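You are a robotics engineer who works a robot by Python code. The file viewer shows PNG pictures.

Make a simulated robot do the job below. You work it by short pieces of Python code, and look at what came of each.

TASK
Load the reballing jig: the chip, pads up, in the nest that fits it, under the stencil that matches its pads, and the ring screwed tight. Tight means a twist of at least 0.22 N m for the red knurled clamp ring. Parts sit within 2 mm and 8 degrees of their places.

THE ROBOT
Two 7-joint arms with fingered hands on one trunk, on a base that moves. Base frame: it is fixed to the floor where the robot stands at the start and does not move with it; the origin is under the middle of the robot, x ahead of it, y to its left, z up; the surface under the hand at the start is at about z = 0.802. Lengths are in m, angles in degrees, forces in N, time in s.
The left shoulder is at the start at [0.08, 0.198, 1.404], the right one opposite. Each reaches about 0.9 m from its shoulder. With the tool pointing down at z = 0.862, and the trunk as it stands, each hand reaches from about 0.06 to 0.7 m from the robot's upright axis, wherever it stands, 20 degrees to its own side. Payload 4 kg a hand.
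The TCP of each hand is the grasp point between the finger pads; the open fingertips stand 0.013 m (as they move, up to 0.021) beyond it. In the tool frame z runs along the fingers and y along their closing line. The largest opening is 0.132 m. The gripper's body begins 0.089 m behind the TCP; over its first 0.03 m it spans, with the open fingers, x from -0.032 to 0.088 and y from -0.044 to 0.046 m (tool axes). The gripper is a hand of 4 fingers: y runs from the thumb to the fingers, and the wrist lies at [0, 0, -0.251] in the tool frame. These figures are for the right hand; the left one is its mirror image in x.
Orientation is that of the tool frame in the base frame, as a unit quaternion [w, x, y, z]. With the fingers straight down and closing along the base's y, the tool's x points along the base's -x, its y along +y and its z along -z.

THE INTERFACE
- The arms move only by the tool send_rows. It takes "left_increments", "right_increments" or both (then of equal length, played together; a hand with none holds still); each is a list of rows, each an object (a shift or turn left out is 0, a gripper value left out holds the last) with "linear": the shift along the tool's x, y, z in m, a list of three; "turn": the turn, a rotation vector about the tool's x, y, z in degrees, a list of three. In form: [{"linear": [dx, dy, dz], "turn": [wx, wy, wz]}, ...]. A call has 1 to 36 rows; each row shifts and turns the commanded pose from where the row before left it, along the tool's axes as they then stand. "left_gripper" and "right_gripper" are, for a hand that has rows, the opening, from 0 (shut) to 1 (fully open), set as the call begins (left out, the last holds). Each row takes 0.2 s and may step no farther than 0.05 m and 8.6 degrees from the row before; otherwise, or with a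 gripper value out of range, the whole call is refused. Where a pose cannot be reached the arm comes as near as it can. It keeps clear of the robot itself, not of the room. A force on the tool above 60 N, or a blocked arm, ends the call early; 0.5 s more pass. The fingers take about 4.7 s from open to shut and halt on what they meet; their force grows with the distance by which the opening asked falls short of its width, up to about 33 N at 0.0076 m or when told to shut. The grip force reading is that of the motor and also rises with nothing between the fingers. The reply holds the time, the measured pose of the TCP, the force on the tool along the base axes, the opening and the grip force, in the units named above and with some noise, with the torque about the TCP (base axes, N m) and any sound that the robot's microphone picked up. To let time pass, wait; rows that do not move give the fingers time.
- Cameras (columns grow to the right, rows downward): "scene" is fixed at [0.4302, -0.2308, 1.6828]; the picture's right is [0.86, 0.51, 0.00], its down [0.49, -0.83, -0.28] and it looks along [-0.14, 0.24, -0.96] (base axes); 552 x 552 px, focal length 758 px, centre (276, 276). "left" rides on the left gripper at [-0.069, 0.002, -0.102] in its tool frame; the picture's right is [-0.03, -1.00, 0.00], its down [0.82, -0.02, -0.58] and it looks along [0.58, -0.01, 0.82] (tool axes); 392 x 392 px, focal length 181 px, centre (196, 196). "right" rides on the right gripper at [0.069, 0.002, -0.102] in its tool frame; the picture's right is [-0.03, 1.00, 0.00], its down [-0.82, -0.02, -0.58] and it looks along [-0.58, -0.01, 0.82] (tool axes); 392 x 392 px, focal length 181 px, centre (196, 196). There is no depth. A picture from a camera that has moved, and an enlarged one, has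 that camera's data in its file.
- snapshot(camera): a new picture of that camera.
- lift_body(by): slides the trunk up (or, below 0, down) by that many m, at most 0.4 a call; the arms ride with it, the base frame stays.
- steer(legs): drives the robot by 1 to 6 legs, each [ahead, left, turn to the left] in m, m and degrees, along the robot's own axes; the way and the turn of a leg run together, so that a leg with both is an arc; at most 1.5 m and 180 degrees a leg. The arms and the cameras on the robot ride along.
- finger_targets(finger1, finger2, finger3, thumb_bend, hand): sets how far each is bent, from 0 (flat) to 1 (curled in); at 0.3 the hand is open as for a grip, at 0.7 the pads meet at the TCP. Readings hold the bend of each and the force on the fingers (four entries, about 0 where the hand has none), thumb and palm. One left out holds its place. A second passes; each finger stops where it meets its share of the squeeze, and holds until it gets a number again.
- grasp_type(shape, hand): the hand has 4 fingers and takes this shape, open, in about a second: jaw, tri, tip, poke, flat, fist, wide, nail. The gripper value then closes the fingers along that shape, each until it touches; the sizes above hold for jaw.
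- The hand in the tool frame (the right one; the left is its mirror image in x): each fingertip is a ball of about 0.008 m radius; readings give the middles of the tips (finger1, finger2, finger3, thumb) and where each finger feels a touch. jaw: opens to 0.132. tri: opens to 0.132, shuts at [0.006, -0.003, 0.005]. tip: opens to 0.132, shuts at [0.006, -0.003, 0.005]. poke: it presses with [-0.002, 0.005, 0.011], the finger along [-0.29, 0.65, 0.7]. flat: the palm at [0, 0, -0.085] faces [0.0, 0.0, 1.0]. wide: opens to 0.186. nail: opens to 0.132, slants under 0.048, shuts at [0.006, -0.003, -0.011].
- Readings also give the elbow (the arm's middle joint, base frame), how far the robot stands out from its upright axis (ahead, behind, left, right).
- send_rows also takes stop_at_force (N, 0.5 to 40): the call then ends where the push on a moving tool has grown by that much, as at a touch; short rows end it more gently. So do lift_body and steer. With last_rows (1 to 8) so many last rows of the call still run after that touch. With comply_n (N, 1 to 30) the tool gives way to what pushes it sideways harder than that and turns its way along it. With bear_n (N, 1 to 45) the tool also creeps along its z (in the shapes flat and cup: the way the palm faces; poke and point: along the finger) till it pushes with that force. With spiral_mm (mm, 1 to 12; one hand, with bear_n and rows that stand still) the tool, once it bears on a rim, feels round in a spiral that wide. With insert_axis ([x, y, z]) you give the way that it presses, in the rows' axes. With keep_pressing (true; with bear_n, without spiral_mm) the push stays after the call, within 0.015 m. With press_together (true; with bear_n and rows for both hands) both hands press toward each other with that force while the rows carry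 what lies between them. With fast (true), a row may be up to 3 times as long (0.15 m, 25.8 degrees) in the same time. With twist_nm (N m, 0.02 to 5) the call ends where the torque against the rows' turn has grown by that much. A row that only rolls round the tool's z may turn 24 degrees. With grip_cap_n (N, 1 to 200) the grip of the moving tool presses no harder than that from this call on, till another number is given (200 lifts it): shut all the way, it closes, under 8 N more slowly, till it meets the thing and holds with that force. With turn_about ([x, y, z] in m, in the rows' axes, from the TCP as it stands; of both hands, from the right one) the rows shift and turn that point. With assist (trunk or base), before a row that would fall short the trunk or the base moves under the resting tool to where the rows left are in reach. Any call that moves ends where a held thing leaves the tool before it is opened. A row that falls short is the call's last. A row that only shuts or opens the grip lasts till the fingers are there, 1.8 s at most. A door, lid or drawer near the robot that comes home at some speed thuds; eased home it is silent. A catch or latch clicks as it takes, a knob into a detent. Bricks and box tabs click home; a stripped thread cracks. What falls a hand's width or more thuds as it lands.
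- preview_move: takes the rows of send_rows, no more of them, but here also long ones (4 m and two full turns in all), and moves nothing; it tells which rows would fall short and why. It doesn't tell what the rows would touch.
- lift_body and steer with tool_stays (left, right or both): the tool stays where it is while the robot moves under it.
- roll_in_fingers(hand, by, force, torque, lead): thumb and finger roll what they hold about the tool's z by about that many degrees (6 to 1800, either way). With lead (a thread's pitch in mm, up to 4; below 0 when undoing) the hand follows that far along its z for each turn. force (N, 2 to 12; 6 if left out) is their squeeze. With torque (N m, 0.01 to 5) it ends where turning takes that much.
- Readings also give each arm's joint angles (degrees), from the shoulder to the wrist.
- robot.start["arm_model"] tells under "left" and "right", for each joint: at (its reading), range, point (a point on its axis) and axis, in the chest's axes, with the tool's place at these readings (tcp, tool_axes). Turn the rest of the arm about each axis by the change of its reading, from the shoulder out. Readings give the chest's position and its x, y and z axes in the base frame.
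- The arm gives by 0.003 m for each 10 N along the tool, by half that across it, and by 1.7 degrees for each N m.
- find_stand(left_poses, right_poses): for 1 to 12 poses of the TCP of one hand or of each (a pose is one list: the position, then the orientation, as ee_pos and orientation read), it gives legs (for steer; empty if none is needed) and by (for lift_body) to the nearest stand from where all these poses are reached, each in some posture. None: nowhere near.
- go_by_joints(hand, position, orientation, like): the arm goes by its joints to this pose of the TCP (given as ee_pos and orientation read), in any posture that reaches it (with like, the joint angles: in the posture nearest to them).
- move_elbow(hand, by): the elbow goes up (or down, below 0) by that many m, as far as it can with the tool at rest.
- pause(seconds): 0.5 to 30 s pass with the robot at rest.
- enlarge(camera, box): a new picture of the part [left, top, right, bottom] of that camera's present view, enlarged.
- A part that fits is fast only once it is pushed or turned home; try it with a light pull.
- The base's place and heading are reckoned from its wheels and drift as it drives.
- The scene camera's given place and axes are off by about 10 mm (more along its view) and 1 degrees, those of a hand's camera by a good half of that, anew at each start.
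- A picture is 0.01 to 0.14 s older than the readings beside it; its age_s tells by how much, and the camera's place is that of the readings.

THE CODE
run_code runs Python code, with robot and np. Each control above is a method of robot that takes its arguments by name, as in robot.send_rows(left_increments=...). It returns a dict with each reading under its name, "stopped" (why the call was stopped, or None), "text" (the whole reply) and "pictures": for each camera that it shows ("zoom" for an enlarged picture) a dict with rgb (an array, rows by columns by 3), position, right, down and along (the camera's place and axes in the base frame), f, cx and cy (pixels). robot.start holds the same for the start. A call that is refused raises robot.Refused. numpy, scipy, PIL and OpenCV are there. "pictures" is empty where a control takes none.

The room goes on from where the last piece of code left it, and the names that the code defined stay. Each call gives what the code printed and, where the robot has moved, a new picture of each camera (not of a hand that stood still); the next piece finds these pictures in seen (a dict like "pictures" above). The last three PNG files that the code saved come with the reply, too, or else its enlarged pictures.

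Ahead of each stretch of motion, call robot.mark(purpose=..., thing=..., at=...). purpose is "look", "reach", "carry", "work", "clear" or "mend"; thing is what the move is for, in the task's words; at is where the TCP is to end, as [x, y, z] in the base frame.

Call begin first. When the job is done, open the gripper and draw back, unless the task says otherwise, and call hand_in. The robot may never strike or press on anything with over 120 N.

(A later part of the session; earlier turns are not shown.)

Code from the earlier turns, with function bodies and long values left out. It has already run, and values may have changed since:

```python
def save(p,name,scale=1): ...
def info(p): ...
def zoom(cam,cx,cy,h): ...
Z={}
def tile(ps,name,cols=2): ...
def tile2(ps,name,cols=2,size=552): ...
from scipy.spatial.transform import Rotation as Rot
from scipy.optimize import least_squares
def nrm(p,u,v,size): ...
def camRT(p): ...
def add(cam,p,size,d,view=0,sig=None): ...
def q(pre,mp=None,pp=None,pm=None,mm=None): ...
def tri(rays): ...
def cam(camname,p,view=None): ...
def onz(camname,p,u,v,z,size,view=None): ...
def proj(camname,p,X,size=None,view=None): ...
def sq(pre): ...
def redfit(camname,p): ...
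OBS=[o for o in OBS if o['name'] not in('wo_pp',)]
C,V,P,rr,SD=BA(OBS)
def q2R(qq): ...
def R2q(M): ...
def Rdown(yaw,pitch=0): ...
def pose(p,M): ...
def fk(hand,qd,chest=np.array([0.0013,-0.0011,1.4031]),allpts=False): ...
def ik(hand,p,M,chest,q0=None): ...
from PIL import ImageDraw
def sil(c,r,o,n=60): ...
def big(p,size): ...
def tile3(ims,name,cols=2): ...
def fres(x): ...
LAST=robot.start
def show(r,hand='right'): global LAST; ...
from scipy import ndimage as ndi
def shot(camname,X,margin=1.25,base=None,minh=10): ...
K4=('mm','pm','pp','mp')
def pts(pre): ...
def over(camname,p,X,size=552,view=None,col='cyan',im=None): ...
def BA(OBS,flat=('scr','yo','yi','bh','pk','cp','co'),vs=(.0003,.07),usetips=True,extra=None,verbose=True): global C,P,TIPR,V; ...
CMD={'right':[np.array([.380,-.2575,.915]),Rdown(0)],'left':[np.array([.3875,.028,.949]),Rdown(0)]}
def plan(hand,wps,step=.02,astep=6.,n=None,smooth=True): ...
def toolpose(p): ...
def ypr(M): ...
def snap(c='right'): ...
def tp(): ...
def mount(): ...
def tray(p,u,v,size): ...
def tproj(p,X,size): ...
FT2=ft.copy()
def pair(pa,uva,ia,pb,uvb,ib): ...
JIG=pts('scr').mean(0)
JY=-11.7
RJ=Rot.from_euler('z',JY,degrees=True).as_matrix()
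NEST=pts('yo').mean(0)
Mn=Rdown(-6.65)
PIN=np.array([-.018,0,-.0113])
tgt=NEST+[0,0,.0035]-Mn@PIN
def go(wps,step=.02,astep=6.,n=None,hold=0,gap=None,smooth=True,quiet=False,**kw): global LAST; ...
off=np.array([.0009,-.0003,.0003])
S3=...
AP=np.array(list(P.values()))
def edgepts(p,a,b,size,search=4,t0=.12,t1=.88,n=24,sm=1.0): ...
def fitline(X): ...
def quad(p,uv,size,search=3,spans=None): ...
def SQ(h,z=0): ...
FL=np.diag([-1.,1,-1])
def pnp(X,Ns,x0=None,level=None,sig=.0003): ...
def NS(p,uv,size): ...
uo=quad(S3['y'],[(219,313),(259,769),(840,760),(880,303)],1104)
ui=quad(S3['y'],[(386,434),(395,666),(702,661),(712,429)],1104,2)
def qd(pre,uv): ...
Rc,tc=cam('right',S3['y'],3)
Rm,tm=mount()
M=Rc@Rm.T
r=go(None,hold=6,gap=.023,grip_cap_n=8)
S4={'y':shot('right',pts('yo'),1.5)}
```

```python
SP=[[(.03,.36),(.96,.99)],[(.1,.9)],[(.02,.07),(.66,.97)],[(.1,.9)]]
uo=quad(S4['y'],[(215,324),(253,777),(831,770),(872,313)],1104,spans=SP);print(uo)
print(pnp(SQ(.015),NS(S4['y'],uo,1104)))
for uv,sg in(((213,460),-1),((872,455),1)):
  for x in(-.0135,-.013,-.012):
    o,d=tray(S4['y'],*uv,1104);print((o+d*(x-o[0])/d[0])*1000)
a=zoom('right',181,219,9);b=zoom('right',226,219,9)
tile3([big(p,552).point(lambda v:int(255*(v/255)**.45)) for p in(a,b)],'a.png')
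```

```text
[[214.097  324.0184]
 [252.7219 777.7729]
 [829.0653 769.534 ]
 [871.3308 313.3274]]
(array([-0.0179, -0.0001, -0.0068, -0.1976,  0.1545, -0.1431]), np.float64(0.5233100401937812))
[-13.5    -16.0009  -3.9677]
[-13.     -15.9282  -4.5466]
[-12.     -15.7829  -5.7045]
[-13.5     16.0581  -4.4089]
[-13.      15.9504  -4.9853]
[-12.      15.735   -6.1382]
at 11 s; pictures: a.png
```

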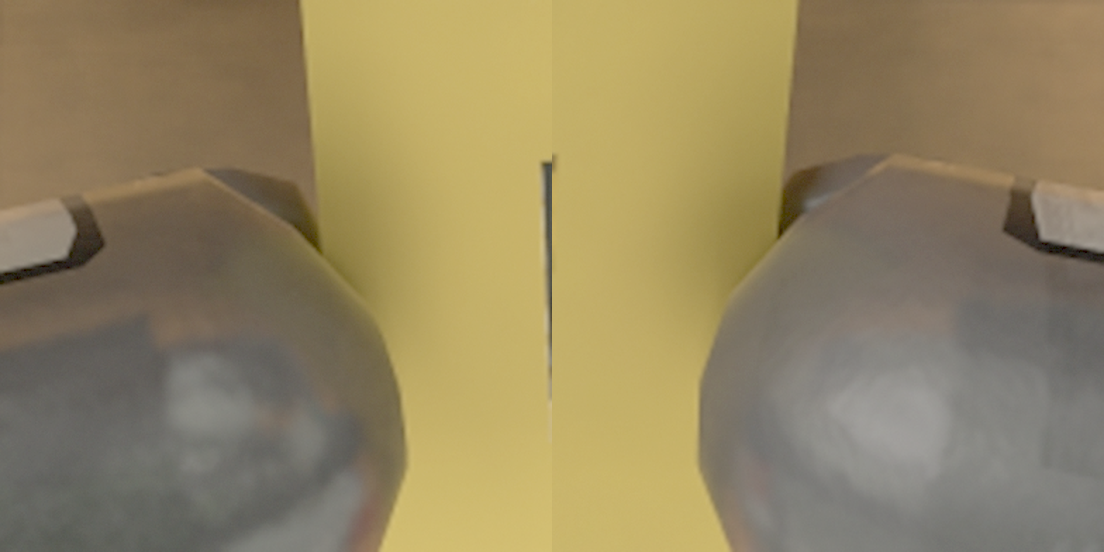

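```python
r=go(None,hold=3,gap=.0185,grip_cap_n=10)
S4b=shot('right',pts('yo'),1.5)
save(S4b,'a.png',2.8)
```

```text
t 12.5 stopped: None
   ee_pos [0.3931, -0.1599, 0.809]
   orientation [0.0, 0.058, 0.998, 0.001]
   force [-0.3, -0.6, 3.7]
   ft_torque [-0.02, -0.06, 0.01]
   finger_gap 0.0208
   grasp_force 5.0
   finger forces [0.0, 5.3, 5.5, 0.1, 0.0, 0.0]
   fingertips [[0.0182, 0.0127, -0.0132], [-0.0171, 0.0204, -0.0104], [-0.0182, -0.0204, -0.0115], [0.0182, -0.0152, -0.0119]]
   joint angles [-6.6, -28.3, 48.0, 85.4, 131.1, 133.0, 54.4]
  * left_mean force [-0.16, 0.01, -0.09]
  * right_mean force [-0.37, -0.17, 3.54]
  * right_touch [None, [-0.0182, 0.0145, -0.0051], [-0.0177, -0.0151, -0.0049], None]
  * right joints allow a turn about the tool's z of [120.0, -240.0]
   cmd [ 0.3942 -0.1616  0.8065] [-6.9  0.   0. ] cam [ 0.393  -0.1614  0.8068] [-6.53  0.02  0.08]
at 13 s; pictures: scene, a.png
```

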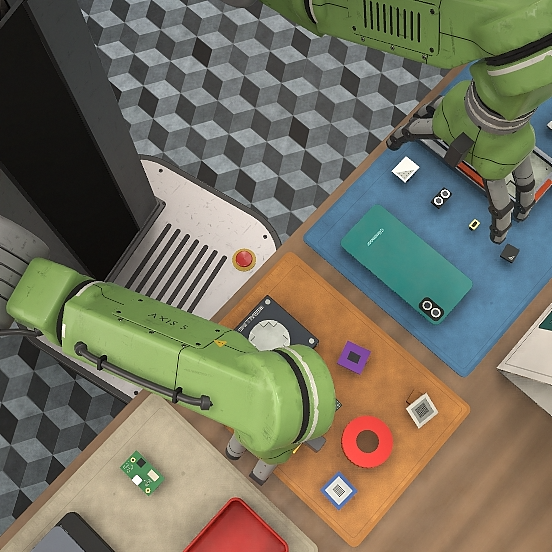

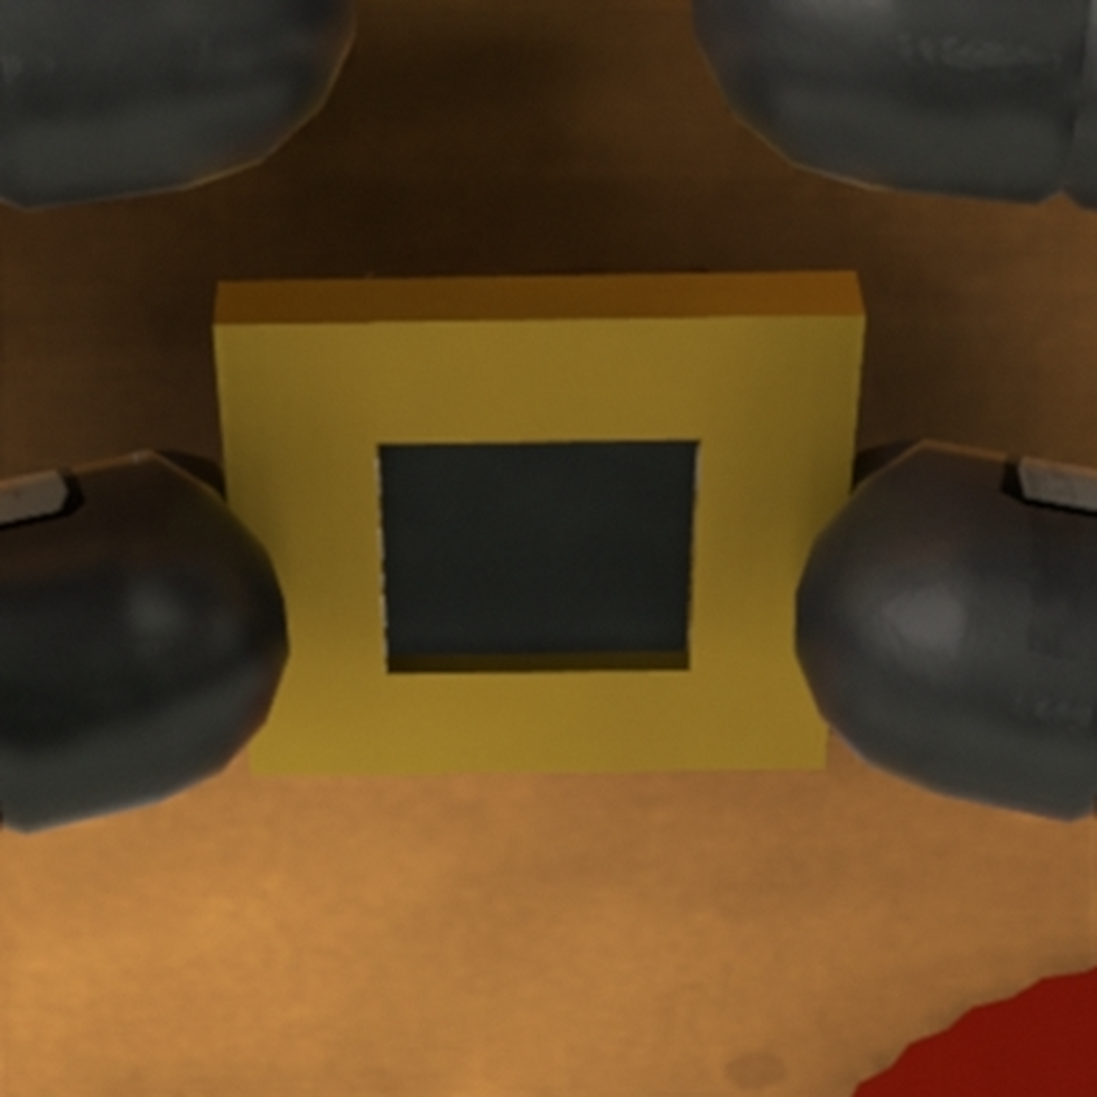

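```python
PK=pts('pk').mean(0);JY=-11.75;Mj=Rdown(JY+.15)
hov=PK+[0,0,.003+.0035]-Mj@[-.018,0,-.0065]
off=np.array([.0012,0,.0004])
robot.mark(purpose='carry',thing='yellow nest into the jig',at=(hov-[0,0,.008]).tolist())
p0=CMD['right'][0].copy()
r=go([(p0+[0,0,.016],None)],step=.006,quiet=True)
print(r['stopped'],r['right_finger forces'],r['right_force'],r.get('right_touch'))
if not r['stopped'] and min(r['right_finger forces'][1:3])>2:
    r=go([(p0+[-.003,.003,.032],None),(p0+[-.012,.012,.037],None),(hov+off+[.006,-.006,.009],Rdown(JY-.15)),(hov+off,None)],step=.016,hold=1)
    pT,MT=tp()
    S5={'j':shot('right',np.r_[pts('pk'),pts('pk')+[0,0,.007]],1.45),'all':zoom('right',203,205,70),'L':shot('left',pts('pk'),2.2)}
    AP=np.array(list(P.values()))
    save(S5['j'],'a.png',1104/392)
    tile3([over('right',S5['all'],AP),over('left',S5['L'],AP,view=2)],'b.png')
```

```text
None [0.0, 4.1, 4.1, 0.0, 0.0, 0.0] [-0.2, -0.7, 0.2] [None, [-0.018, 0.0148, -0.0018], [-0.0187, -0.0151, -0.0023], None]
t 16.7 stopped: None
   ee_pos [0.3187, -0.0822, 0.8346]
   orientation [-0.001, 0.103, 0.995, -0.003]
   force [-0.1, 0.1, 0.0]
   ft_torque [0.04, 0.0, -0.02]
   finger_gap 0.0198
   grasp_force 0.0
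   finger forces [0.0, 13.3, 13.2, 0.0, 0.0, 0.0]
   fingertips [[0.0177, 0.0172, -0.011], [-0.0178, 0.0197, -0.0096], [-0.0184, -0.0202, -0.0102], [0.0188, -0.0181, -0.0098]]
   joint angles [-26.1, -37.4, 48.3, 98.8, 124.6, 141.6, 72.7]
  * right_touch [None, [-0.0182, 0.015, -0.0026], [-0.0179, -0.0148, -0.0032], None]
  * right joints allow a turn about the tool's z of [110.0, -260.0]
   cmd [ 0.3188 -0.0826  0.8335] [-11.9   0.    0. ] cam [ 0.3194 -0.0832  0.8344] [-11.61  -0.16  -0.33]
at 17 s; pictures: scene, right, a.png, b.png
```

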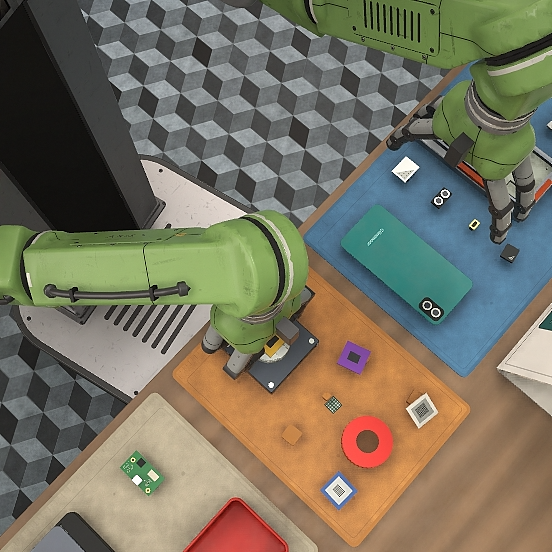

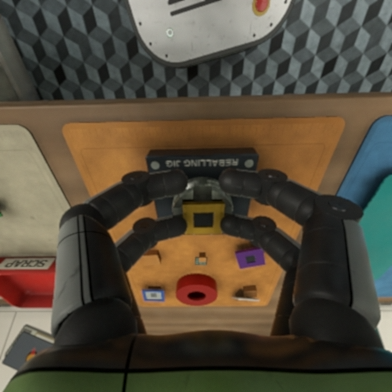

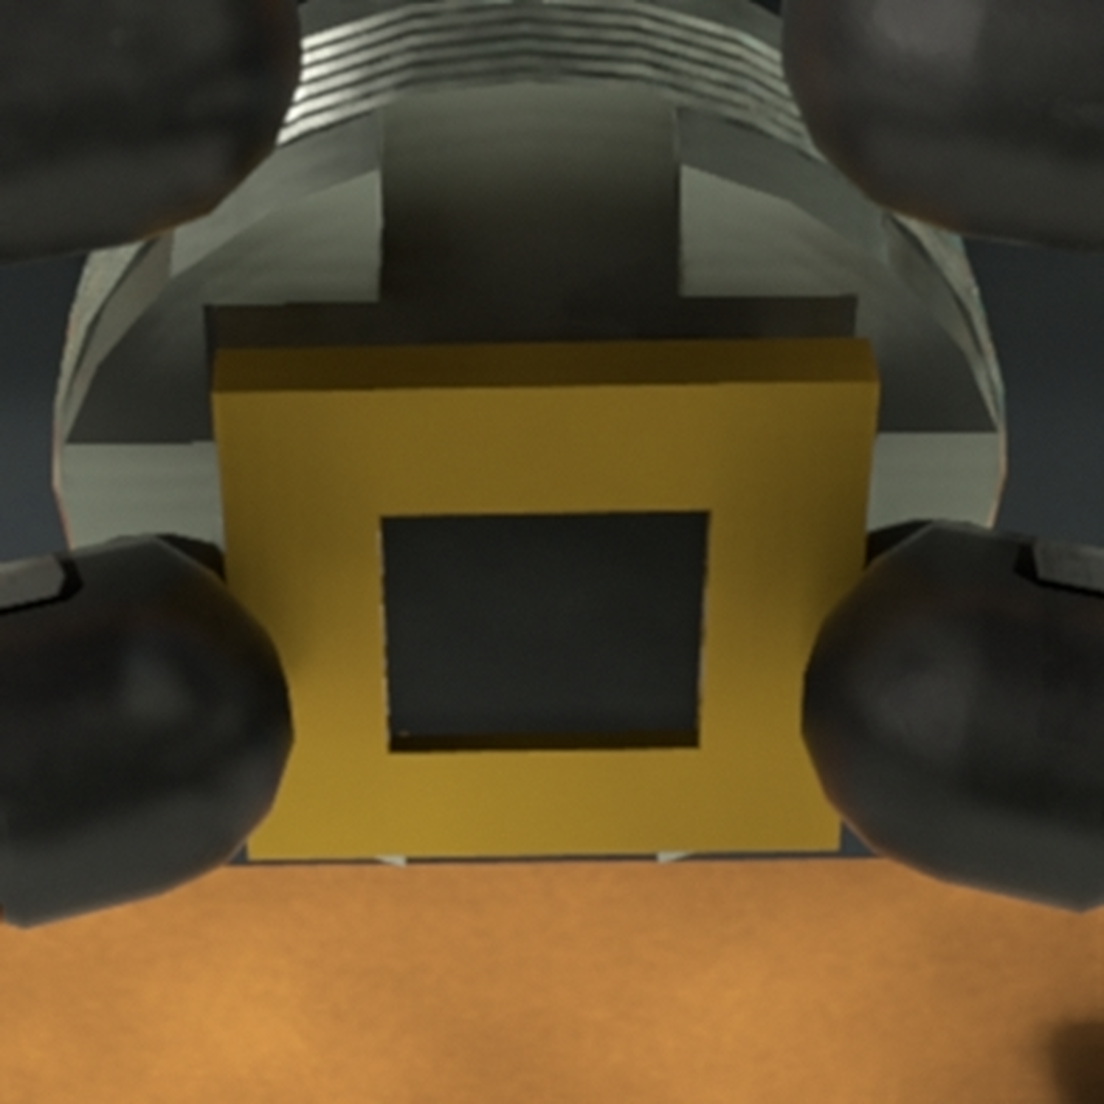

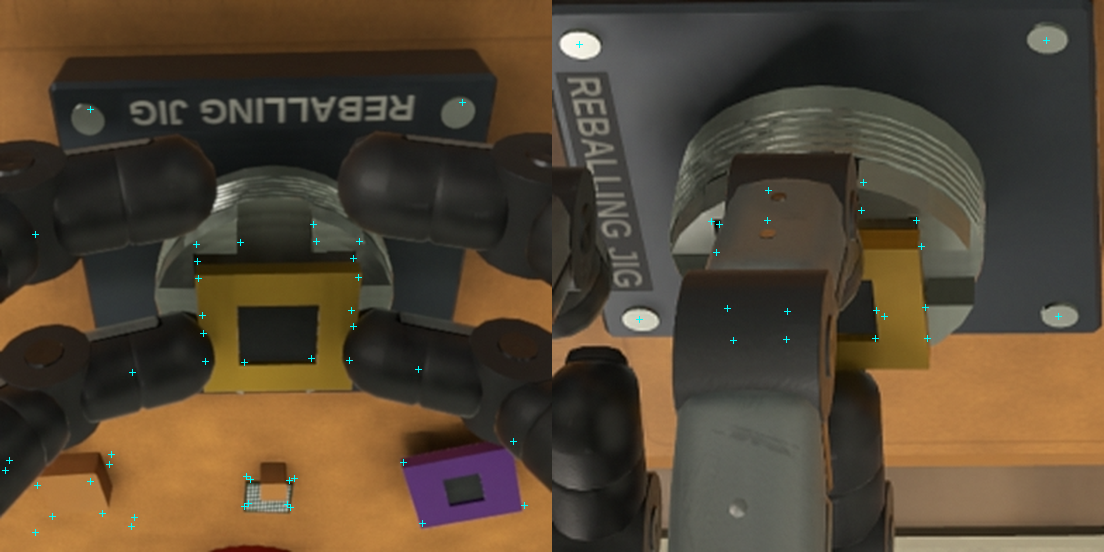

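```python
def blobc(p,uv,size,rad,dark=False):
    im=np.asarray(p['rgb']).astype(float).mean(2);s=im.shape[0]/size;c=(np.array(uv,float)+.5)*s-.5;R_=rad*s
    if dark: im=-im
    yy,xx=np.mgrid[:im.shape[0],:im.shape[1]]
    for it in range(3):
        D=np.hypot(xx-c[0],yy-c[1]);hi=np.median(im[D<.4*R_]);lo=np.median(im[(D>1.25*R_)&(D<1.5*R_)])
        w=np.clip(((im-lo)/(hi-lo)-.3)/.4,0,1)*(D<1.3*R_);c=np.array([(w*xx).sum(),(w*yy).sum()])/w.sum()
    return (c+.5)/s-.5
def isect(p,s1,s2,size,search=2):
    x=np.cross(fitline(edgepts(p,*s1,size,search,n=12)),fitline(edgepts(p,*s2,size,search,n=12)));return x[:2]/x[2]
pj=S5['j']
uo=quad(pj,[(212,393),(248,859),(840,849),(880,380)],1104,spans=[[(.03,.3),(.93,.99)],[(.03,.2),(.3,.66),(.78,.97)],[(.01,.06),(.7,.97)],[(.1,.9)]]);print(uo)
xn,e=pnp(SQ(.015),NS(pj,uo,1104));print('nest',xn[:3]*1000,xn[3:],e)
ft_={'pk_mm':isect(pj,((204,305),(378,301)),((204,305),(206,385)),1104,1.5),'pk_mp':isect(pj,((682,296),(857,294)),((857,294),(856,338)),1104,1.5),
'lugH':isect(pj,((204,305),(378,301)),((378,301),(379,168)),1104),'lugB':isect(pj,((682,296),(857,294)),((682,296),(680,163)),1104)}
print(ft_)
sa=blobc(S5['all'],(88,118),552,17);sb=blobc(S5['all'],(458,112),552,17);print(sa,sb)
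S5['p']=shot('right',pts('po'),1.3);S5['b']=shot('right',pts('bh'),3);S5['w']=shot('right',pts('wo'),1.5);S5['c']=shot('right',pts('co'),1.5)
tile3([over('right',S5[k],AP) for k in 'pbwc'],'a.png')
def jigfit(obs):
    Rm,tm=mount()
    def model(g):
        h,s_,ro,zs=g
        return {'pk_mm':(-h,-h,0),'pk_mp':(-h,h,0),'lugH':(-h,-s_,0),'lugB':(-h,s_,0),'oH':(-ro,-s_,0),'oB':(-ro,s_,0),'oE':(ro,-s_,0),'oD':(ro,s_,0),'oG':(-s_,-ro,0),'oA':(-s_,ro,0),'scr_mm':(-.035,-.035,zs),'scr_mp':(-.035,.035,zs)}
    def res(x):
        m=model(x[6:]);X=np.array([m[k] for k in obs]);Y=(X@(FL@Rot.from_euler('ZYX',x[3:6],degrees=True).as_matrix()).T+x[:3]-tm)@Rm
        return np.r_[((Y[:,:2]/Y[:,2:]-np.array(list(obs.values())))/.0004).ravel(),(x[6:]-[.01515,.007,.0215,-.0168])/[.00005,.0002,.001,.0002],x[4:6]/.3]
    s=least_squares(res,[-.018,0,0,0,0,0,.0152,.007,.0215,-.0168],x_scale=[.001]*3+[1]*3+[.001]*4);return s.x,np.round(s.fun,1)
ob={k:NS(pj,[v],1104)[0] for k,v in {**ft_,'oH':(380,168),'oB':(680,163),'oE':(404,866),'oD':(661,864),'oG':(62,443),'oA':(999,431)}.items()}
ob['scr_mm'],ob['scr_mp']=NS(S5['all'],[sa,sb],552)
xj,f=jigfit(ob);print('jig',xj[:3]*1000,xj[3:6],xj[6:]*1000,f)
sc=zoom('scene',272,346,24);save(sc,'b.png',2)
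```

```text
[[212.0428 392.2989]
 [249.0898 866.8121]
 [837.1315 857.3271]
 [878.8966 380.5079]]
nest [-18.2138   0.12    -5.2514] [-0.2603 -1.2763 -0.3526] 0.5599823242524192
{'pk_mm': array([203.0073, 305.5233]), 'pk_mp': array([857.4706, 295.6924]), 'lugH': array([378.7583, 299.832 ]), 'lugB': array([681.1349, 295.893 ])}
[ 86.9991 119.4051] [457.5848 112.2122]
jig [-17.5159  -0.3611   0.6257] [-0.023  -0.0402  0.18  ] [ 15.1708   6.9113  22.553  -16.4729] [ 0.7 -1.3 -0.6 -1.8  2.   1.2 -2.3  0.5 -3.7  0.3  2.6  0.2 -0.3  0.5 -1.3 -0.5  0.7  1.7  1.  -0.   0.8 -0.5  0.2 -0.3  0.4 -0.4  1.1  1.6 -0.1
  0.6]
at 17 s; pictures: a.png, b.png
```

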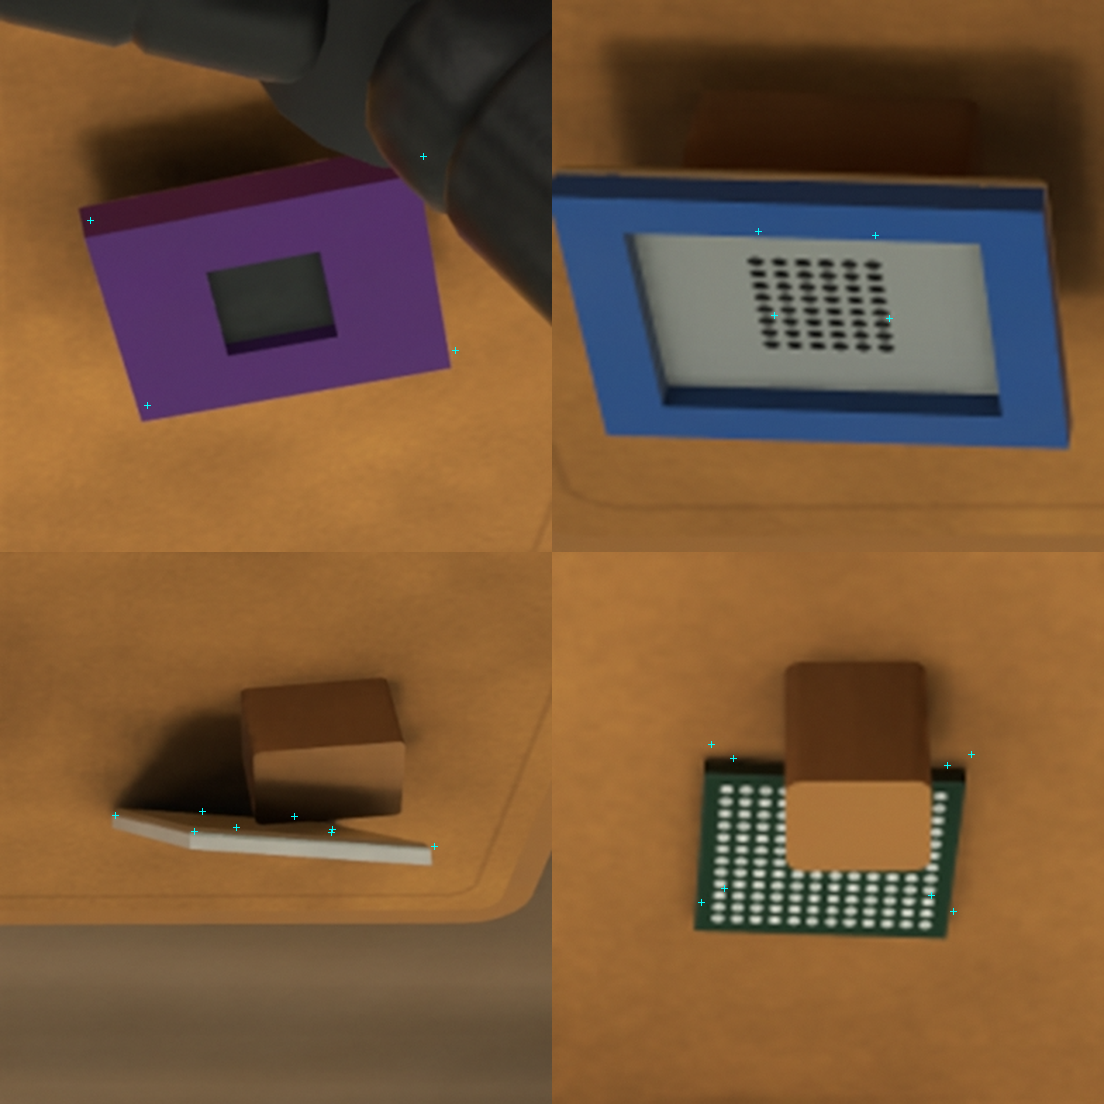

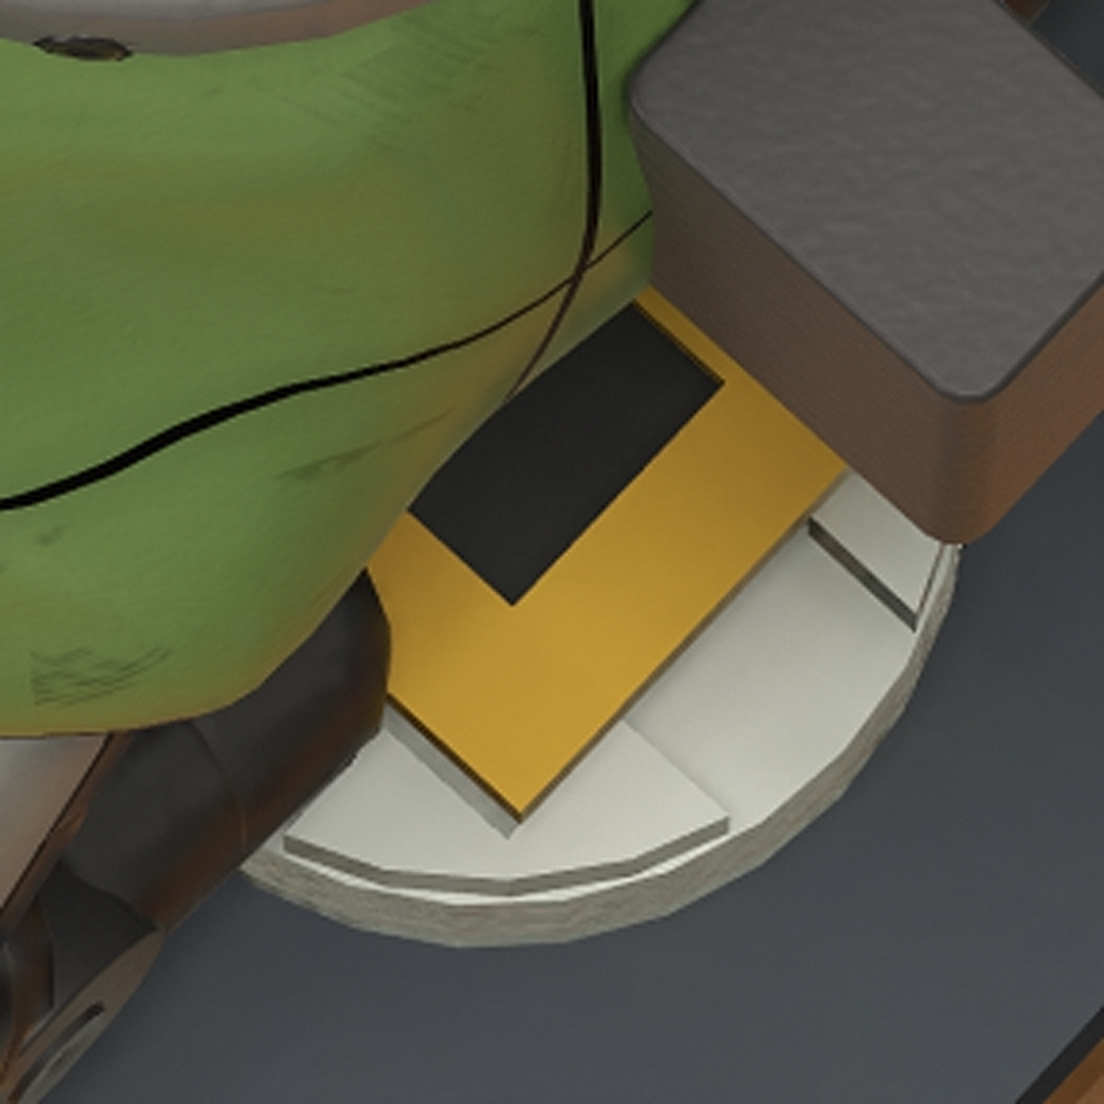

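```python
uo[1]=(248.5,859);uo[2]=(838,849.5)
xn,e=pnp(SQ(.015),NS(pj,uo,1104));print('nest',xn[:3]*1000,xn[3:],e)
RJ=Rot.from_euler('z',JY,degrees=True).as_matrix()
dz=xj[2]-xn[2];print('nest-jig (jig axes, mm)',FL@(xn[:3]-xj[:3])*1000)
c1=isect(sc,((388,690),(521,815)),((521,815),(842,468)),1104,1.5);c2=isect(sc,((410,510),(513,605)),((513,605),(724,382)),1104);c3=isect(sc,((385,728),(509,837)),((509,837),(524,821)),1104,1.5)
print(c1,c2,c3)
for nm_,uv,z,ref in(('nest pm',c1,dz,(15,-15)),('inner pm',c2,dz,(7.7,-7.7)),('inner pp',(724,382),dz,(7.7,7.7)),('pk pm',(509,837),0,(15.17,-15.17)),('lugD',(810,518),0,(15.17,6.9))):
    print(nm_,(RJ.T@(onz('scene',sc,*uv,PK[2]+z,1104)-PK))[:2]*1000-ref)
add('right',pj,1104,{k:tuple(v) for k,v in ft_.items()},5);add('right',S5['all'],552,{'scr_mm':tuple(sa),'scr_mp':tuple(sb)},5,.0007)
add('right',S5['p'],552,q('po',mm=(86,237),pm=(142,421),pp=(451,367)),5)
add('right',S5['b'],552,q('bh',mm=(203,261),mp=(320,265),pp=(334,348),pm=(220,345)),5)
add('right',S5['c'],552,{**q('cp',mm=(175,237),mp=(388,244),pp=(373,372),pm=(166,366)),**q('co',mm=(152,222),mp=(414,231),pp=(394,386),pm=(143,378))},5)
BA(OBS,vs=(.0008,.15))
for k in('scr','pk','co','cp','wo'): sq(k)
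Rc,tc=cam('right',pj,5);Rm,tm=mount();M=Rc@Rm.T;print('tool',tc-M@tm,ypr(M),'pocket in tool',1000*M.T@(pts('pk').mean(0)-(tc-M@tm)),'nest',pnp(SQ(.01505),NS(pj,uo,1104))[0]*[1000,1000,1000,1,1,1])
```

```text
nest [-18.046    0.1234  -5.173 ] [-0.2097 -0.1602 -0.2862] 0.23842138884421143
nest-jig (jig axes, mm) [0.5302 0.4846 5.7988]
[520.1317 812.7029] [512.2809 606.8339] [506.3279 838.9982]
nest pm [0.6539 0.4079]
inner pm [0.6669 0.4223]
inner pp [0.7289 0.4895]
pk pm [0.1607 0.0308]
lugD [ 0.3113 -0.0181]
scene [ 1.5356 -1.4469 -8.5185] [-0.0861 -0.205  -0.4286] sd [2.4 2.8 2. ] [0.18 0.15 0.13]
right [-4.9679 -2.4349 -7.9337] [ 0.3023 -0.0161 -0.2504] sd [0.3 0.6 1. ] [0.1  0.11 0.12]
left [ 0.6963  1.6974 -1.4329] [-0.1688 -0.4135 -0.2955] sd [0.8 1.  1.2] [0.11 0.13 0.14]
('left', 0) [ 0.01  0.49 -0.6 ] [ 0.07  -0.096 -0.022]
('left', 1) [ 0.03 -0.   -0.76] [-0.008  0.002 -0.031]
('left', 2) [-0.01 -0.42  1.34] [-0.082  0.046  0.019]
('right', 0) [-0.6  -0.78 -0.09] [ 0.024  0.037 -0.032]
('right', 1) [0.65 0.01 0.87] [-0.009  0.056  0.097]
('right', 2) [0.03 0.72 0.09] [ 0.057  0.033 -0.039]
('right', 3) [-0.33  0.71 -0.78] [-0.103  0.02  -0.106]
('right', 5) [ 0.58 -1.04 -0.24] [ 0.07  -0.042  0.106]
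tip [-0.      0.0002] rms 0.5939636780308584 [('right', 0, 'lugBf', array([-1.7,  3.2]))]
scr c [ 0.3355 -0.0865  0.8168] size 0.07 0.07 yaw -11.74 -11.73 n [ 0.0002 -0.      1.    ]
pk c [ 0.3354 -0.0865  0.8335] size 0.0304 0.0303 yaw -11.81 -11.82 n [-0.0002  0.      1.    ]
co c [ 0.4355 -0.109   0.8033] size 0.015 0.015 yaw -15.29 -15.64 n [ 0.0011 -0.0002  1.    ]
cp c [ 0.4355 -0.109   0.8033] size 0.0124 0.0123 yaw -15.45 -15.48 n [0.0002 0.0005 1.    ]
wo c [ 0.5267 -0.0632  0.8111] size 0.0302 0.0299 yaw -22.2 -21.36 n [ 0.4527 -0.1597  0.8772]
tool [ 0.3184 -0.0825  0.8339] [-11.72  -0.09  -0.3 ] pocket in tool [-17.4694  -0.3896   0.4157] nest [-18.3004   0.1301  -4.925   -0.2577  -0.2056  -0.3018]
at 17 s; pictures: none, as the robot has not moved
```

```python
def T2(x,X): return np.atleast_2d(X)@(FL@Rot.from_euler('ZYX',x[3:6],degrees=True).as_matrix()).T+x[:3]
def track(p,segs,x0,searches=(7,3,2),level=None,blobs=(),chan=None):
    """fit an object's pose in the tool frame to its edges"""
    W=np.asarray(p['rgb']).shape[0];x=np.array(x0[:6],float);pp=p
    if chan is not None:
        pp=dict(p);g=chan(np.asarray(p['rgb']).astype(float));pp['rgb']=np.dstack([g,g,g])
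    for se in searches:
        E=[edgepts(pp,*tproj(p,T2(x,s_),W),W,se,0.05,.95,8) for s_ in segs]
        B=[blobc(pb,tproj(pb,T2(x,X),W)[0],W,rad*pb['f']/np.linalg.norm(T2(x,X)[0]-mount()[1])) for pb,X,rad in blobs]
        def res(y):
            r=[]
            for s_,e in zip(segs,E):
                a,b=tproj(p,T2(y,s_),W);d=(b-a)/np.linalg.norm(b-a);r+=list(((e-a)@[-d[1],d[0]])/.3)
            for (pb,X,rad),c in zip(blobs,B): r+=list((tproj(pb,T2(y,X),W)[0]-c)/.3)*3
            if level is not None: r+=list((y[4:]-level[:2])/level[2])
            return np.array(r)
        s=least_squares(res,x,x_scale=[.001]*3+[1]*3,loss='cauchy');x=s.x
    return x,float(np.median(abs(s.fun))*.3)
mm_=lambda L:[np.array(s,float)/1000 for s in L]
h=15.17;w=6.9
JSEG=mm_([[(-h,-14.5,0),(-h,-7.5,0)],[(-h,7.5,0),(-h,14.5,0)],[(-16,-w,0),(-22,-w,0)],[(-16,w,0),(-22,w,0)],[(-w,-16.5,0),(-w,-22,0)],[(-w,16.5,0),(-w,22,0)]])
NSEG=mm_([[(-15,-14,0),(-15,0,0)],[(-15,0,0),(-15,14,0)],[(15,-14,0),(15,0,0)],[(15,0,0),(15,14,0)],[(-14.5,-15,0),(-7,-15,0)],[(-14.5,15,0),(-7,15,0)],[(13.5,-15,0),(14.7,-15,0)],[(13.5,15,0),(14.7,15,0)]])
def drawsegs(im,p,x,segs,col):
    d=ImageDraw.Draw(im)
    for s_ in segs: d.line(tproj(p,T2(x,s_),im.width).ravel().tolist(),fill=col)
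    return im
def fmt(x): return np.round(x[:6]*[1000,1000,1000,1,1,1],2)
SCRS=[np.array([-.035,-.035,-.0166]),np.array([-.035,.035,-.0166])]
xj0,e=track(pj,JSEG,xj,(2,2),level=np.array([0,.2,.3]),blobs=[(S5['all'],X,.0031) for X in SCRS]);print(fmt(xj0),e)
xn0,e=track(pj,NSEG,xn,(1.5,1.5));print(fmt(xn0),e)
def nudge(d,dyaw=0,about=(-.018,0,0),**kw):
    """d: shift in jig axes (mm)"""
    p,M=CMD['right'];M2=Rot.from_euler('z',dyaw,degrees=True).as_matrix()@M;ab=np.array(about)
    return go([(p+M@ab-M2@ab+RJ@np.array(d)/1000,M2)],**kw)
r=nudge([-.52,-.45,-1.4],.15,n=2,hold=1)
pa=zoom('right',203,205,70);pb=zoom('right',203,213,28)
g=xj0.copy();g[:3]-=FL@np.array([-.52,-.45,-1.4])/1000
xj1,e=track(pb,JSEG,g,level=np.array([0,.2,.3]),blobs=[(pa,X,.0031) for X in SCRS]);print(fmt(xj1),e)
xn1,e=track(pb,NSEG,xn0,(1.5,1.5));print(fmt(xn1),e)
print('before',FL@(xn0-xj0)[:3]*1000,'now',FL@(xn1-xj1)[:3]*1000,(xn1-xj1)[3:])
drawsegs(drawsegs(big(pb,1104),pb,xj1,JSEG,'cyan'),pb,xn1,NSEG,'red').save('a.png')
sc=zoom('scene',272,346,24);save(sc,'b.png',2)
```

```text
[-17.62  -0.33   0.75  -0.05   0.02   0.26] 0.17924037762819847
[-17.8    0.1   -5.47  -0.25  -0.05  -0.25] 0.10302901047034149
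t 17.8 stopped: None
   ee_pos [0.318, -0.0813, 0.8331]
   orientation [-0.001, 0.103, 0.995, -0.002]
   force [0.6, 0.2, 0.9]
   ft_torque [0.0, 0.02, -0.01]
   finger_gap 0.0197
   grasp_force 0.0
   finger forces [0.0, 15.9, 15.9, 0.0, 0.1, 0.0]
   fingertips [[0.0177, 0.0172, -0.011], [-0.0178, 0.0197, -0.0096], [-0.0184, -0.0202, -0.0102], [0.0188, -0.0181, -0.0098]]
   joint angles [-26.2, -37.3, 47.8, 98.9, 124.9, 141.2, 73.0]
  * right_touch [None, [-0.0177, 0.015, -0.003], [-0.0177, -0.0154, -0.0026], None]
  * right joints allow a turn about the tool's z of [110.0, -260.0]
   cmd [ 0.3182 -0.0829  0.8321] [-11.75   0.     0.  ] cam [ 0.3178 -0.0831  0.832 ] [-11.67  -0.09  -0.3 ]
[-17.85  -0.32  -1.54  -0.04  -0.15   0.2 ] 0.15388959511813263
[-17.88   0.06  -5.39  -0.26  -0.15   0.04] 0.10051188062266894
before [0.1734 0.4367 6.2203] now [0.038  0.3825 3.8496] [-0.2223  0.0001 -0.1626]
at 18 s; pictures: scene, a.png, b.png
```

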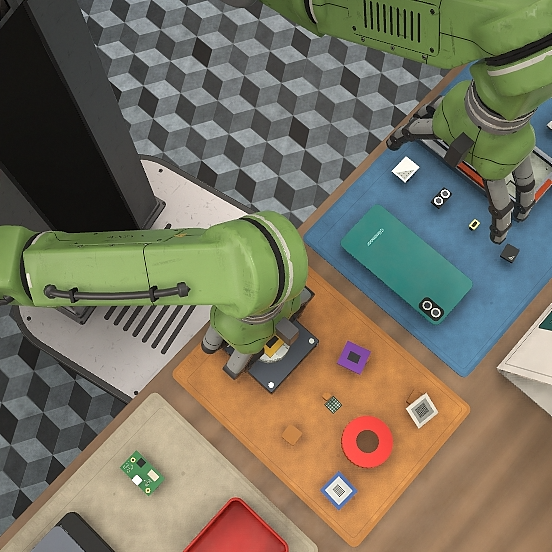

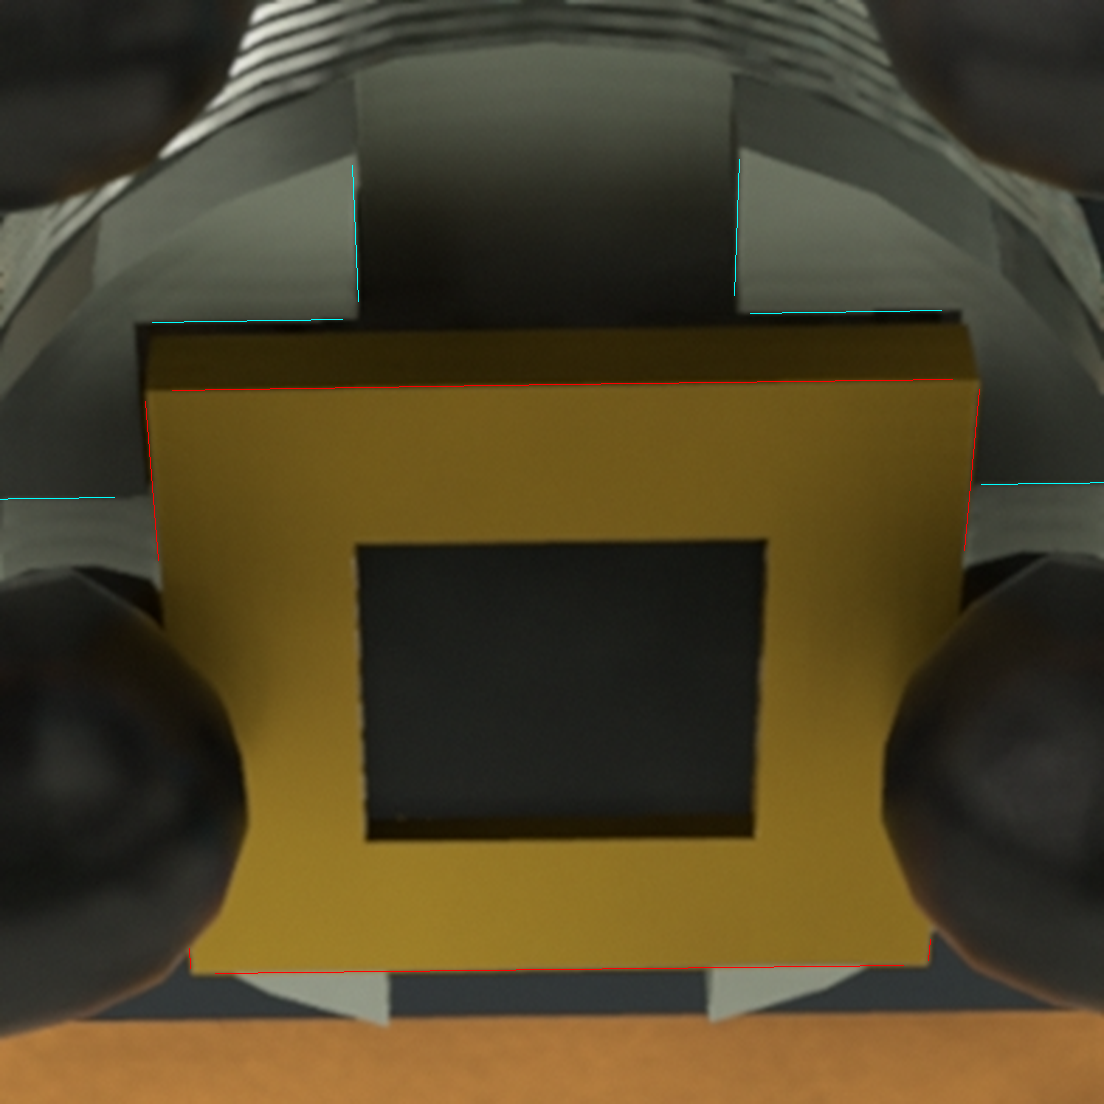

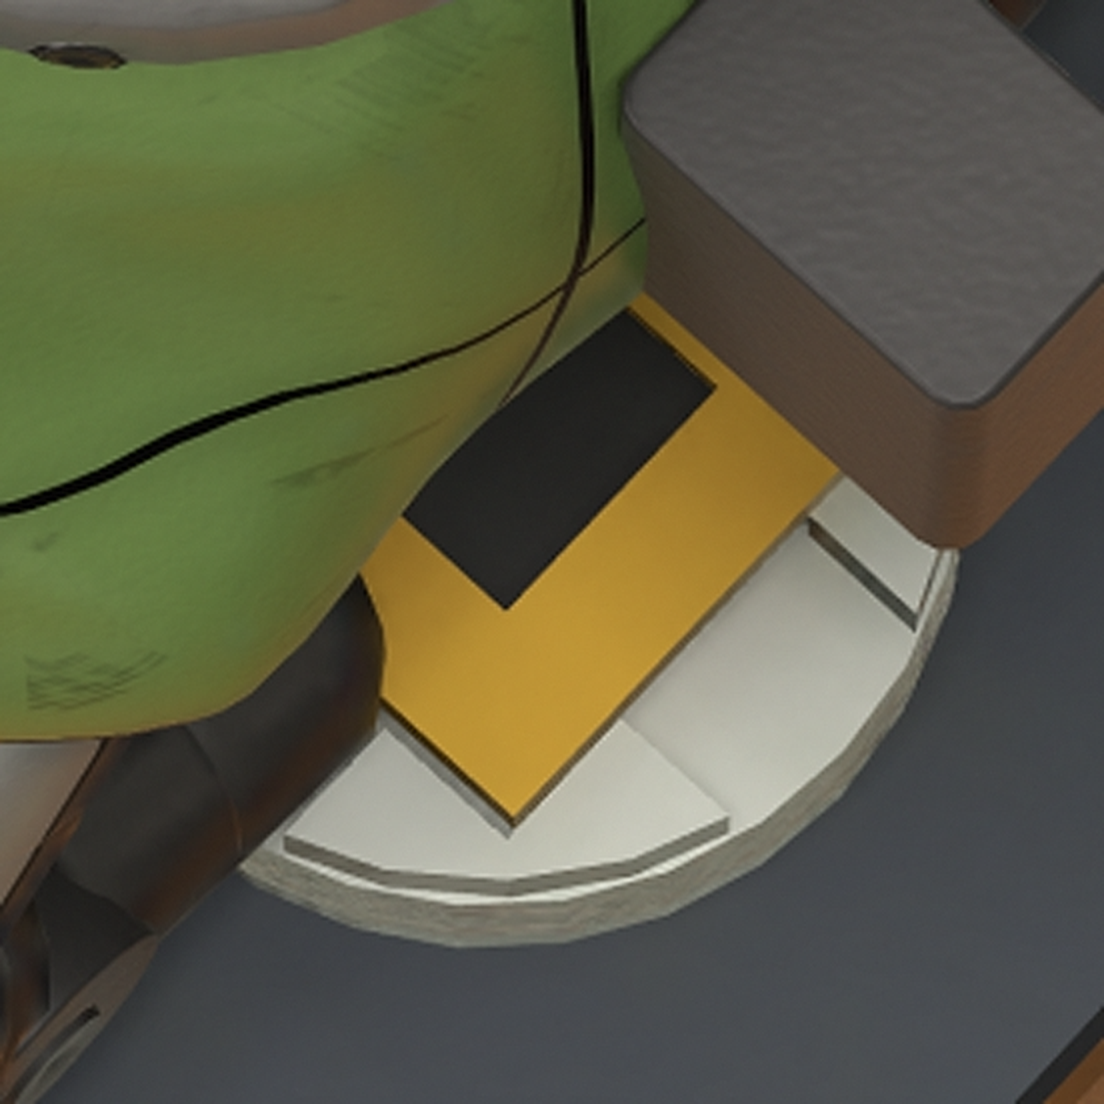

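```python
PK=pts('pk').mean(0)
def scene_off(sc,dz,guess=(0,0)):
    def U(x,y): return proj('scene',sc,PK+RJ@np.array([x+guess[0],y+guess[1],dz*1000])/1000,1104)[0]
    c2=isect(sc,(U(0,-7.7),U(7.7,-7.7)),(U(7.7,-7.7),U(7.7,7.7)),1104,6)
    return (RJ.T@(onz('scene',sc,*c2,PK[2]+dz,1104)-PK))[:2]*1000-(7.7,-7.7)
print(scene_off(sc,.0036),[(RJ.T@(onz('scene',sc,*uv,PK[2],1104)-PK))[:2]*1000-ref for uv,ref in(((509,837),(15.17,-15.17)),((810,518),(15.17,6.9)))])
def meas(gj,gn,name='a.png'):
    pa=zoom('right',203,205,70);pb=zoom('right',203,213,28)
    xj1,e=track(pb,JSEG,gj,(4,2,2),level=np.array([0,.2,.3]),blobs=[(pa,X,.0031) for X in SCRS]);print('jig',fmt(xj1),e)
    xn1,e=track(pb,NSEG,gn,(3,1.5));print('nest',fmt(xn1),e)
    print('now',FL@(xn1-xj1)[:3]*1000,(xn1-xj1)[3:])
    drawsegs(drawsegs(big(pb,1104),pb,xj1,JSEG,'cyan'),pb,xn1,NSEG,'red').save(name)
    sc=zoom('scene',272,346,24);print('scene',scene_off(sc,xj1[2]-xn1[2]-.0002))
    return xj1,xn1
r=nudge([-.2,-.42,.1],.1,n=1,hold=2)
xj2,xn2=meas(xj1,xn1)
```

```text
[0.2558 0.3159] [array([0.1337, 0.0525]), array([ 0.2895, -0.0385])]
t 18.9 stopped: None
   ee_pos [0.3176, -0.083, 0.8321]
   orientation [-0.001, 0.103, 0.995, -0.002]
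   force [0.7, 0.2, -0.3]
   ft_torque [0.03, -0.01, -0.02]
   finger_gap 0.0194
   grasp_force 0.0
   finger forces [0.0, 19.1, 19.1, 0.0, 0.0, 0.0]
   fingertips [[0.0177, 0.0172, -0.011], [-0.0178, 0.0197, -0.0096], [-0.0184, -0.0202, -0.0102], [0.0188, -0.0181, -0.0098]]
   joint angles [-26.1, -37.5, 47.9, 99.1, 124.8, 141.3, 72.9]
  * left_mean force [0.02, -0.25, 0.13]
  * right_mean force [0.11, 0.18, 0.06]
  * right_touch [None, [-0.018, 0.015, -0.0029], [-0.0185, -0.0155, -0.0034], None]
  * right joints allow a turn about the tool's z of [110.0, -260.0]
   cmd [ 0.3179 -0.0833  0.8322] [-11.65   0.     0.  ] cam [ 0.3173 -0.083   0.8331] [-11.68  -0.08  -0.23]
jig [-18.46   0.66  -0.99   0.36  -0.63   0.83] 0.11197443684518761
nest [-17.86   0.06  -5.32  -0.25  -0.14   0.5 ] 0.0941556115846112
now [-0.6002 -0.5964  4.3355] [-0.6057  0.4928 -0.3294]
scene [-0.2575 -0.5924]
at 19 s; pictures: scene, a.png
```

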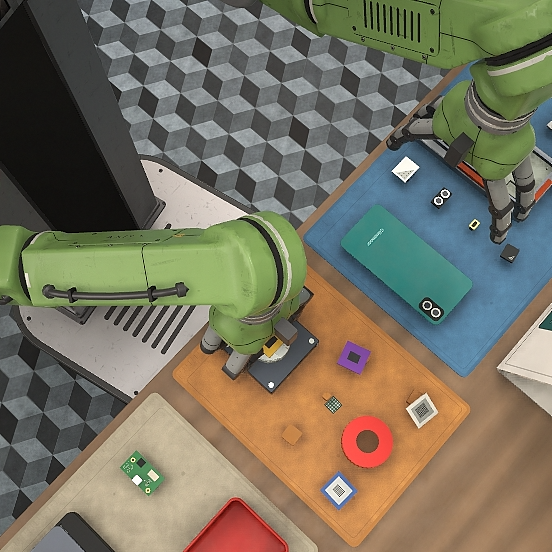

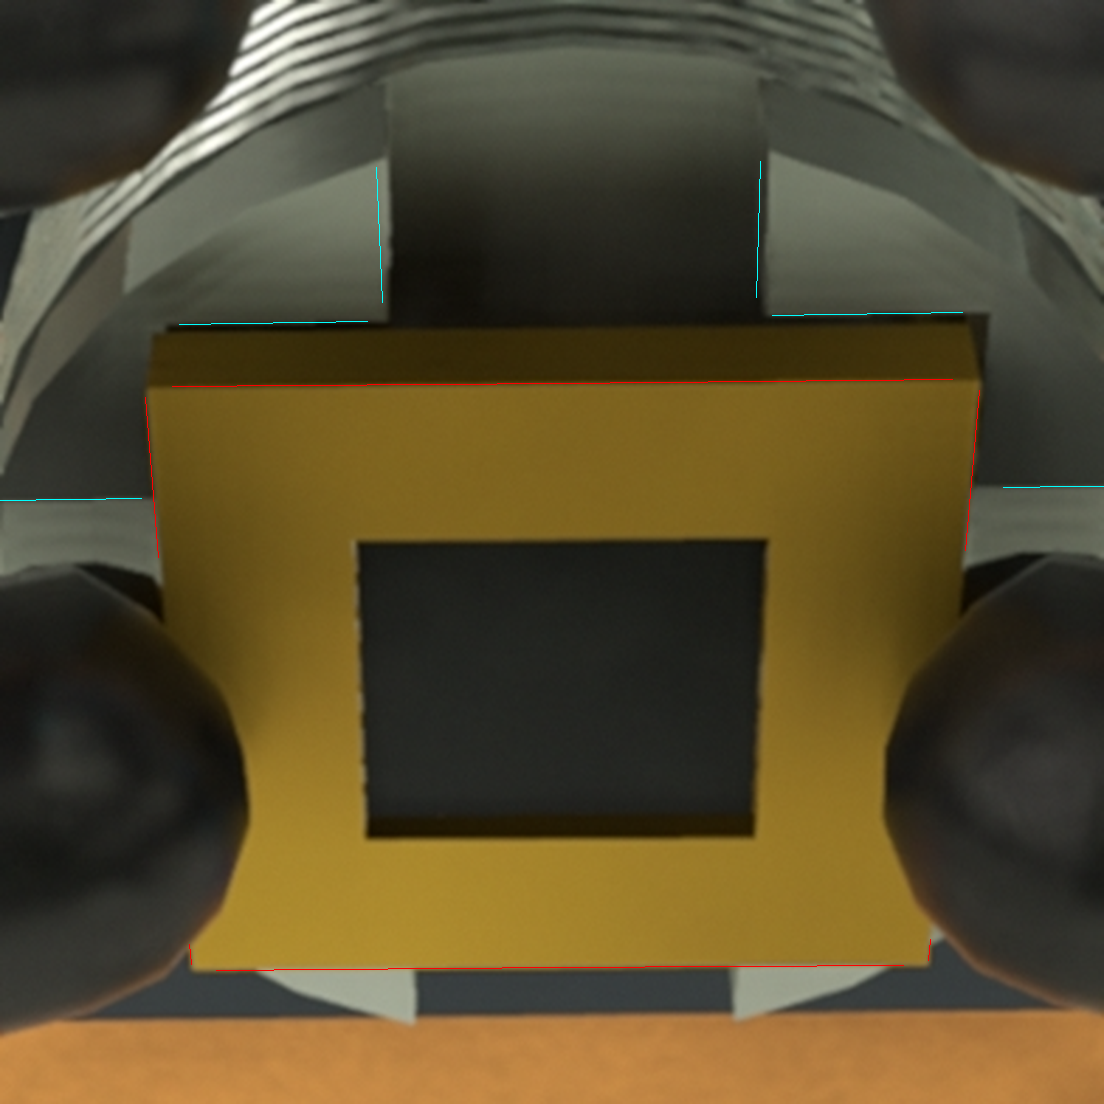

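```python
r=nudge([.35,.5,-.2],.1,n=1,hold=1)
g=xj2.copy();g[:2]=(-18.0e-3,.2e-3);g[3:]=xj1[3:]
def meas(gj,gn,name='a.png'):
    pa=zoom('right',203,205,70);pb=zoom('right',203,213,28)
    xj1,e=track(pb,JSEG[2:],gj,(8,4),level=np.array([0,.2,.1]),blobs=[(pa,X,.0031) for X in SCRS])
    xj1,e=track(pb,JSEG,xj1,(2,2),level=np.array([0,.2,.1]),blobs=[(pa,X,.0031) for X in SCRS]);print('jig',fmt(xj1),e)
    xn1,e=track(pb,NSEG,gn,(3,1.5));print('nest',fmt(xn1),e)
    print('now',FL@(xn1-xj1)[:3]*1000,(xn1-xj1)[3:])
    drawsegs(drawsegs(big(pb,1104),pb,xj1,JSEG,'cyan'),pb,xn1,NSEG,'red').save(name)
    sc=zoom('scene',272,346,24);print('scene',scene_off(sc,xj1[2]-xn1[2]-.0002));save(sc,'b.png',2)
    return xj1,xn1
xj3,xn3=meas(g,xn2)
```

```text
t 19.8 stopped: None
   ee_pos [0.3185, -0.0828, 0.8323]
   orientation [-0.001, 0.103, 0.995, -0.002]
   force [-0.6, 0.4, -0.2]
   ft_torque [0.01, 0.02, 0.02]
   finger_gap 0.0194
   grasp_force 0.0
   finger forces [0.1, 21.8, 21.7, 0.0, 0.0, 0.0]
   fingertips [[0.0177, 0.0172, -0.011], [-0.0178, 0.0197, -0.0096], [-0.0184, -0.0202, -0.0102], [0.0188, -0.0181, -0.0098]]
   joint angles [-26.2, -37.3, 47.8, 99.0, 124.9, 141.2, 73.1]
  * right_touch [None, [-0.0181, 0.0146, -0.0026], [-0.0177, -0.0158, -0.0031], None]
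  * right joints allow a turn about the tool's z of [110.0, -260.0]
   cmd [ 0.3183 -0.083   0.832 ] [-11.55   0.     0.  ] cam [ 0.3176 -0.0821  0.8313] [-11.72  -0.07  -0.26]
jig [-18.37   0.    -1.43   0.37  -0.76   0.84] 0.15063463276402317
nest [-17.85   0.02  -5.38  -0.29  -0.14   0.39] 0.08575620993544388
now [-0.5241  0.0108  3.9541] [-0.6602  0.6189 -0.4431]
scene [-0.0819  0.0757]
at 20 s; pictures: scene, a.png, b.png
```

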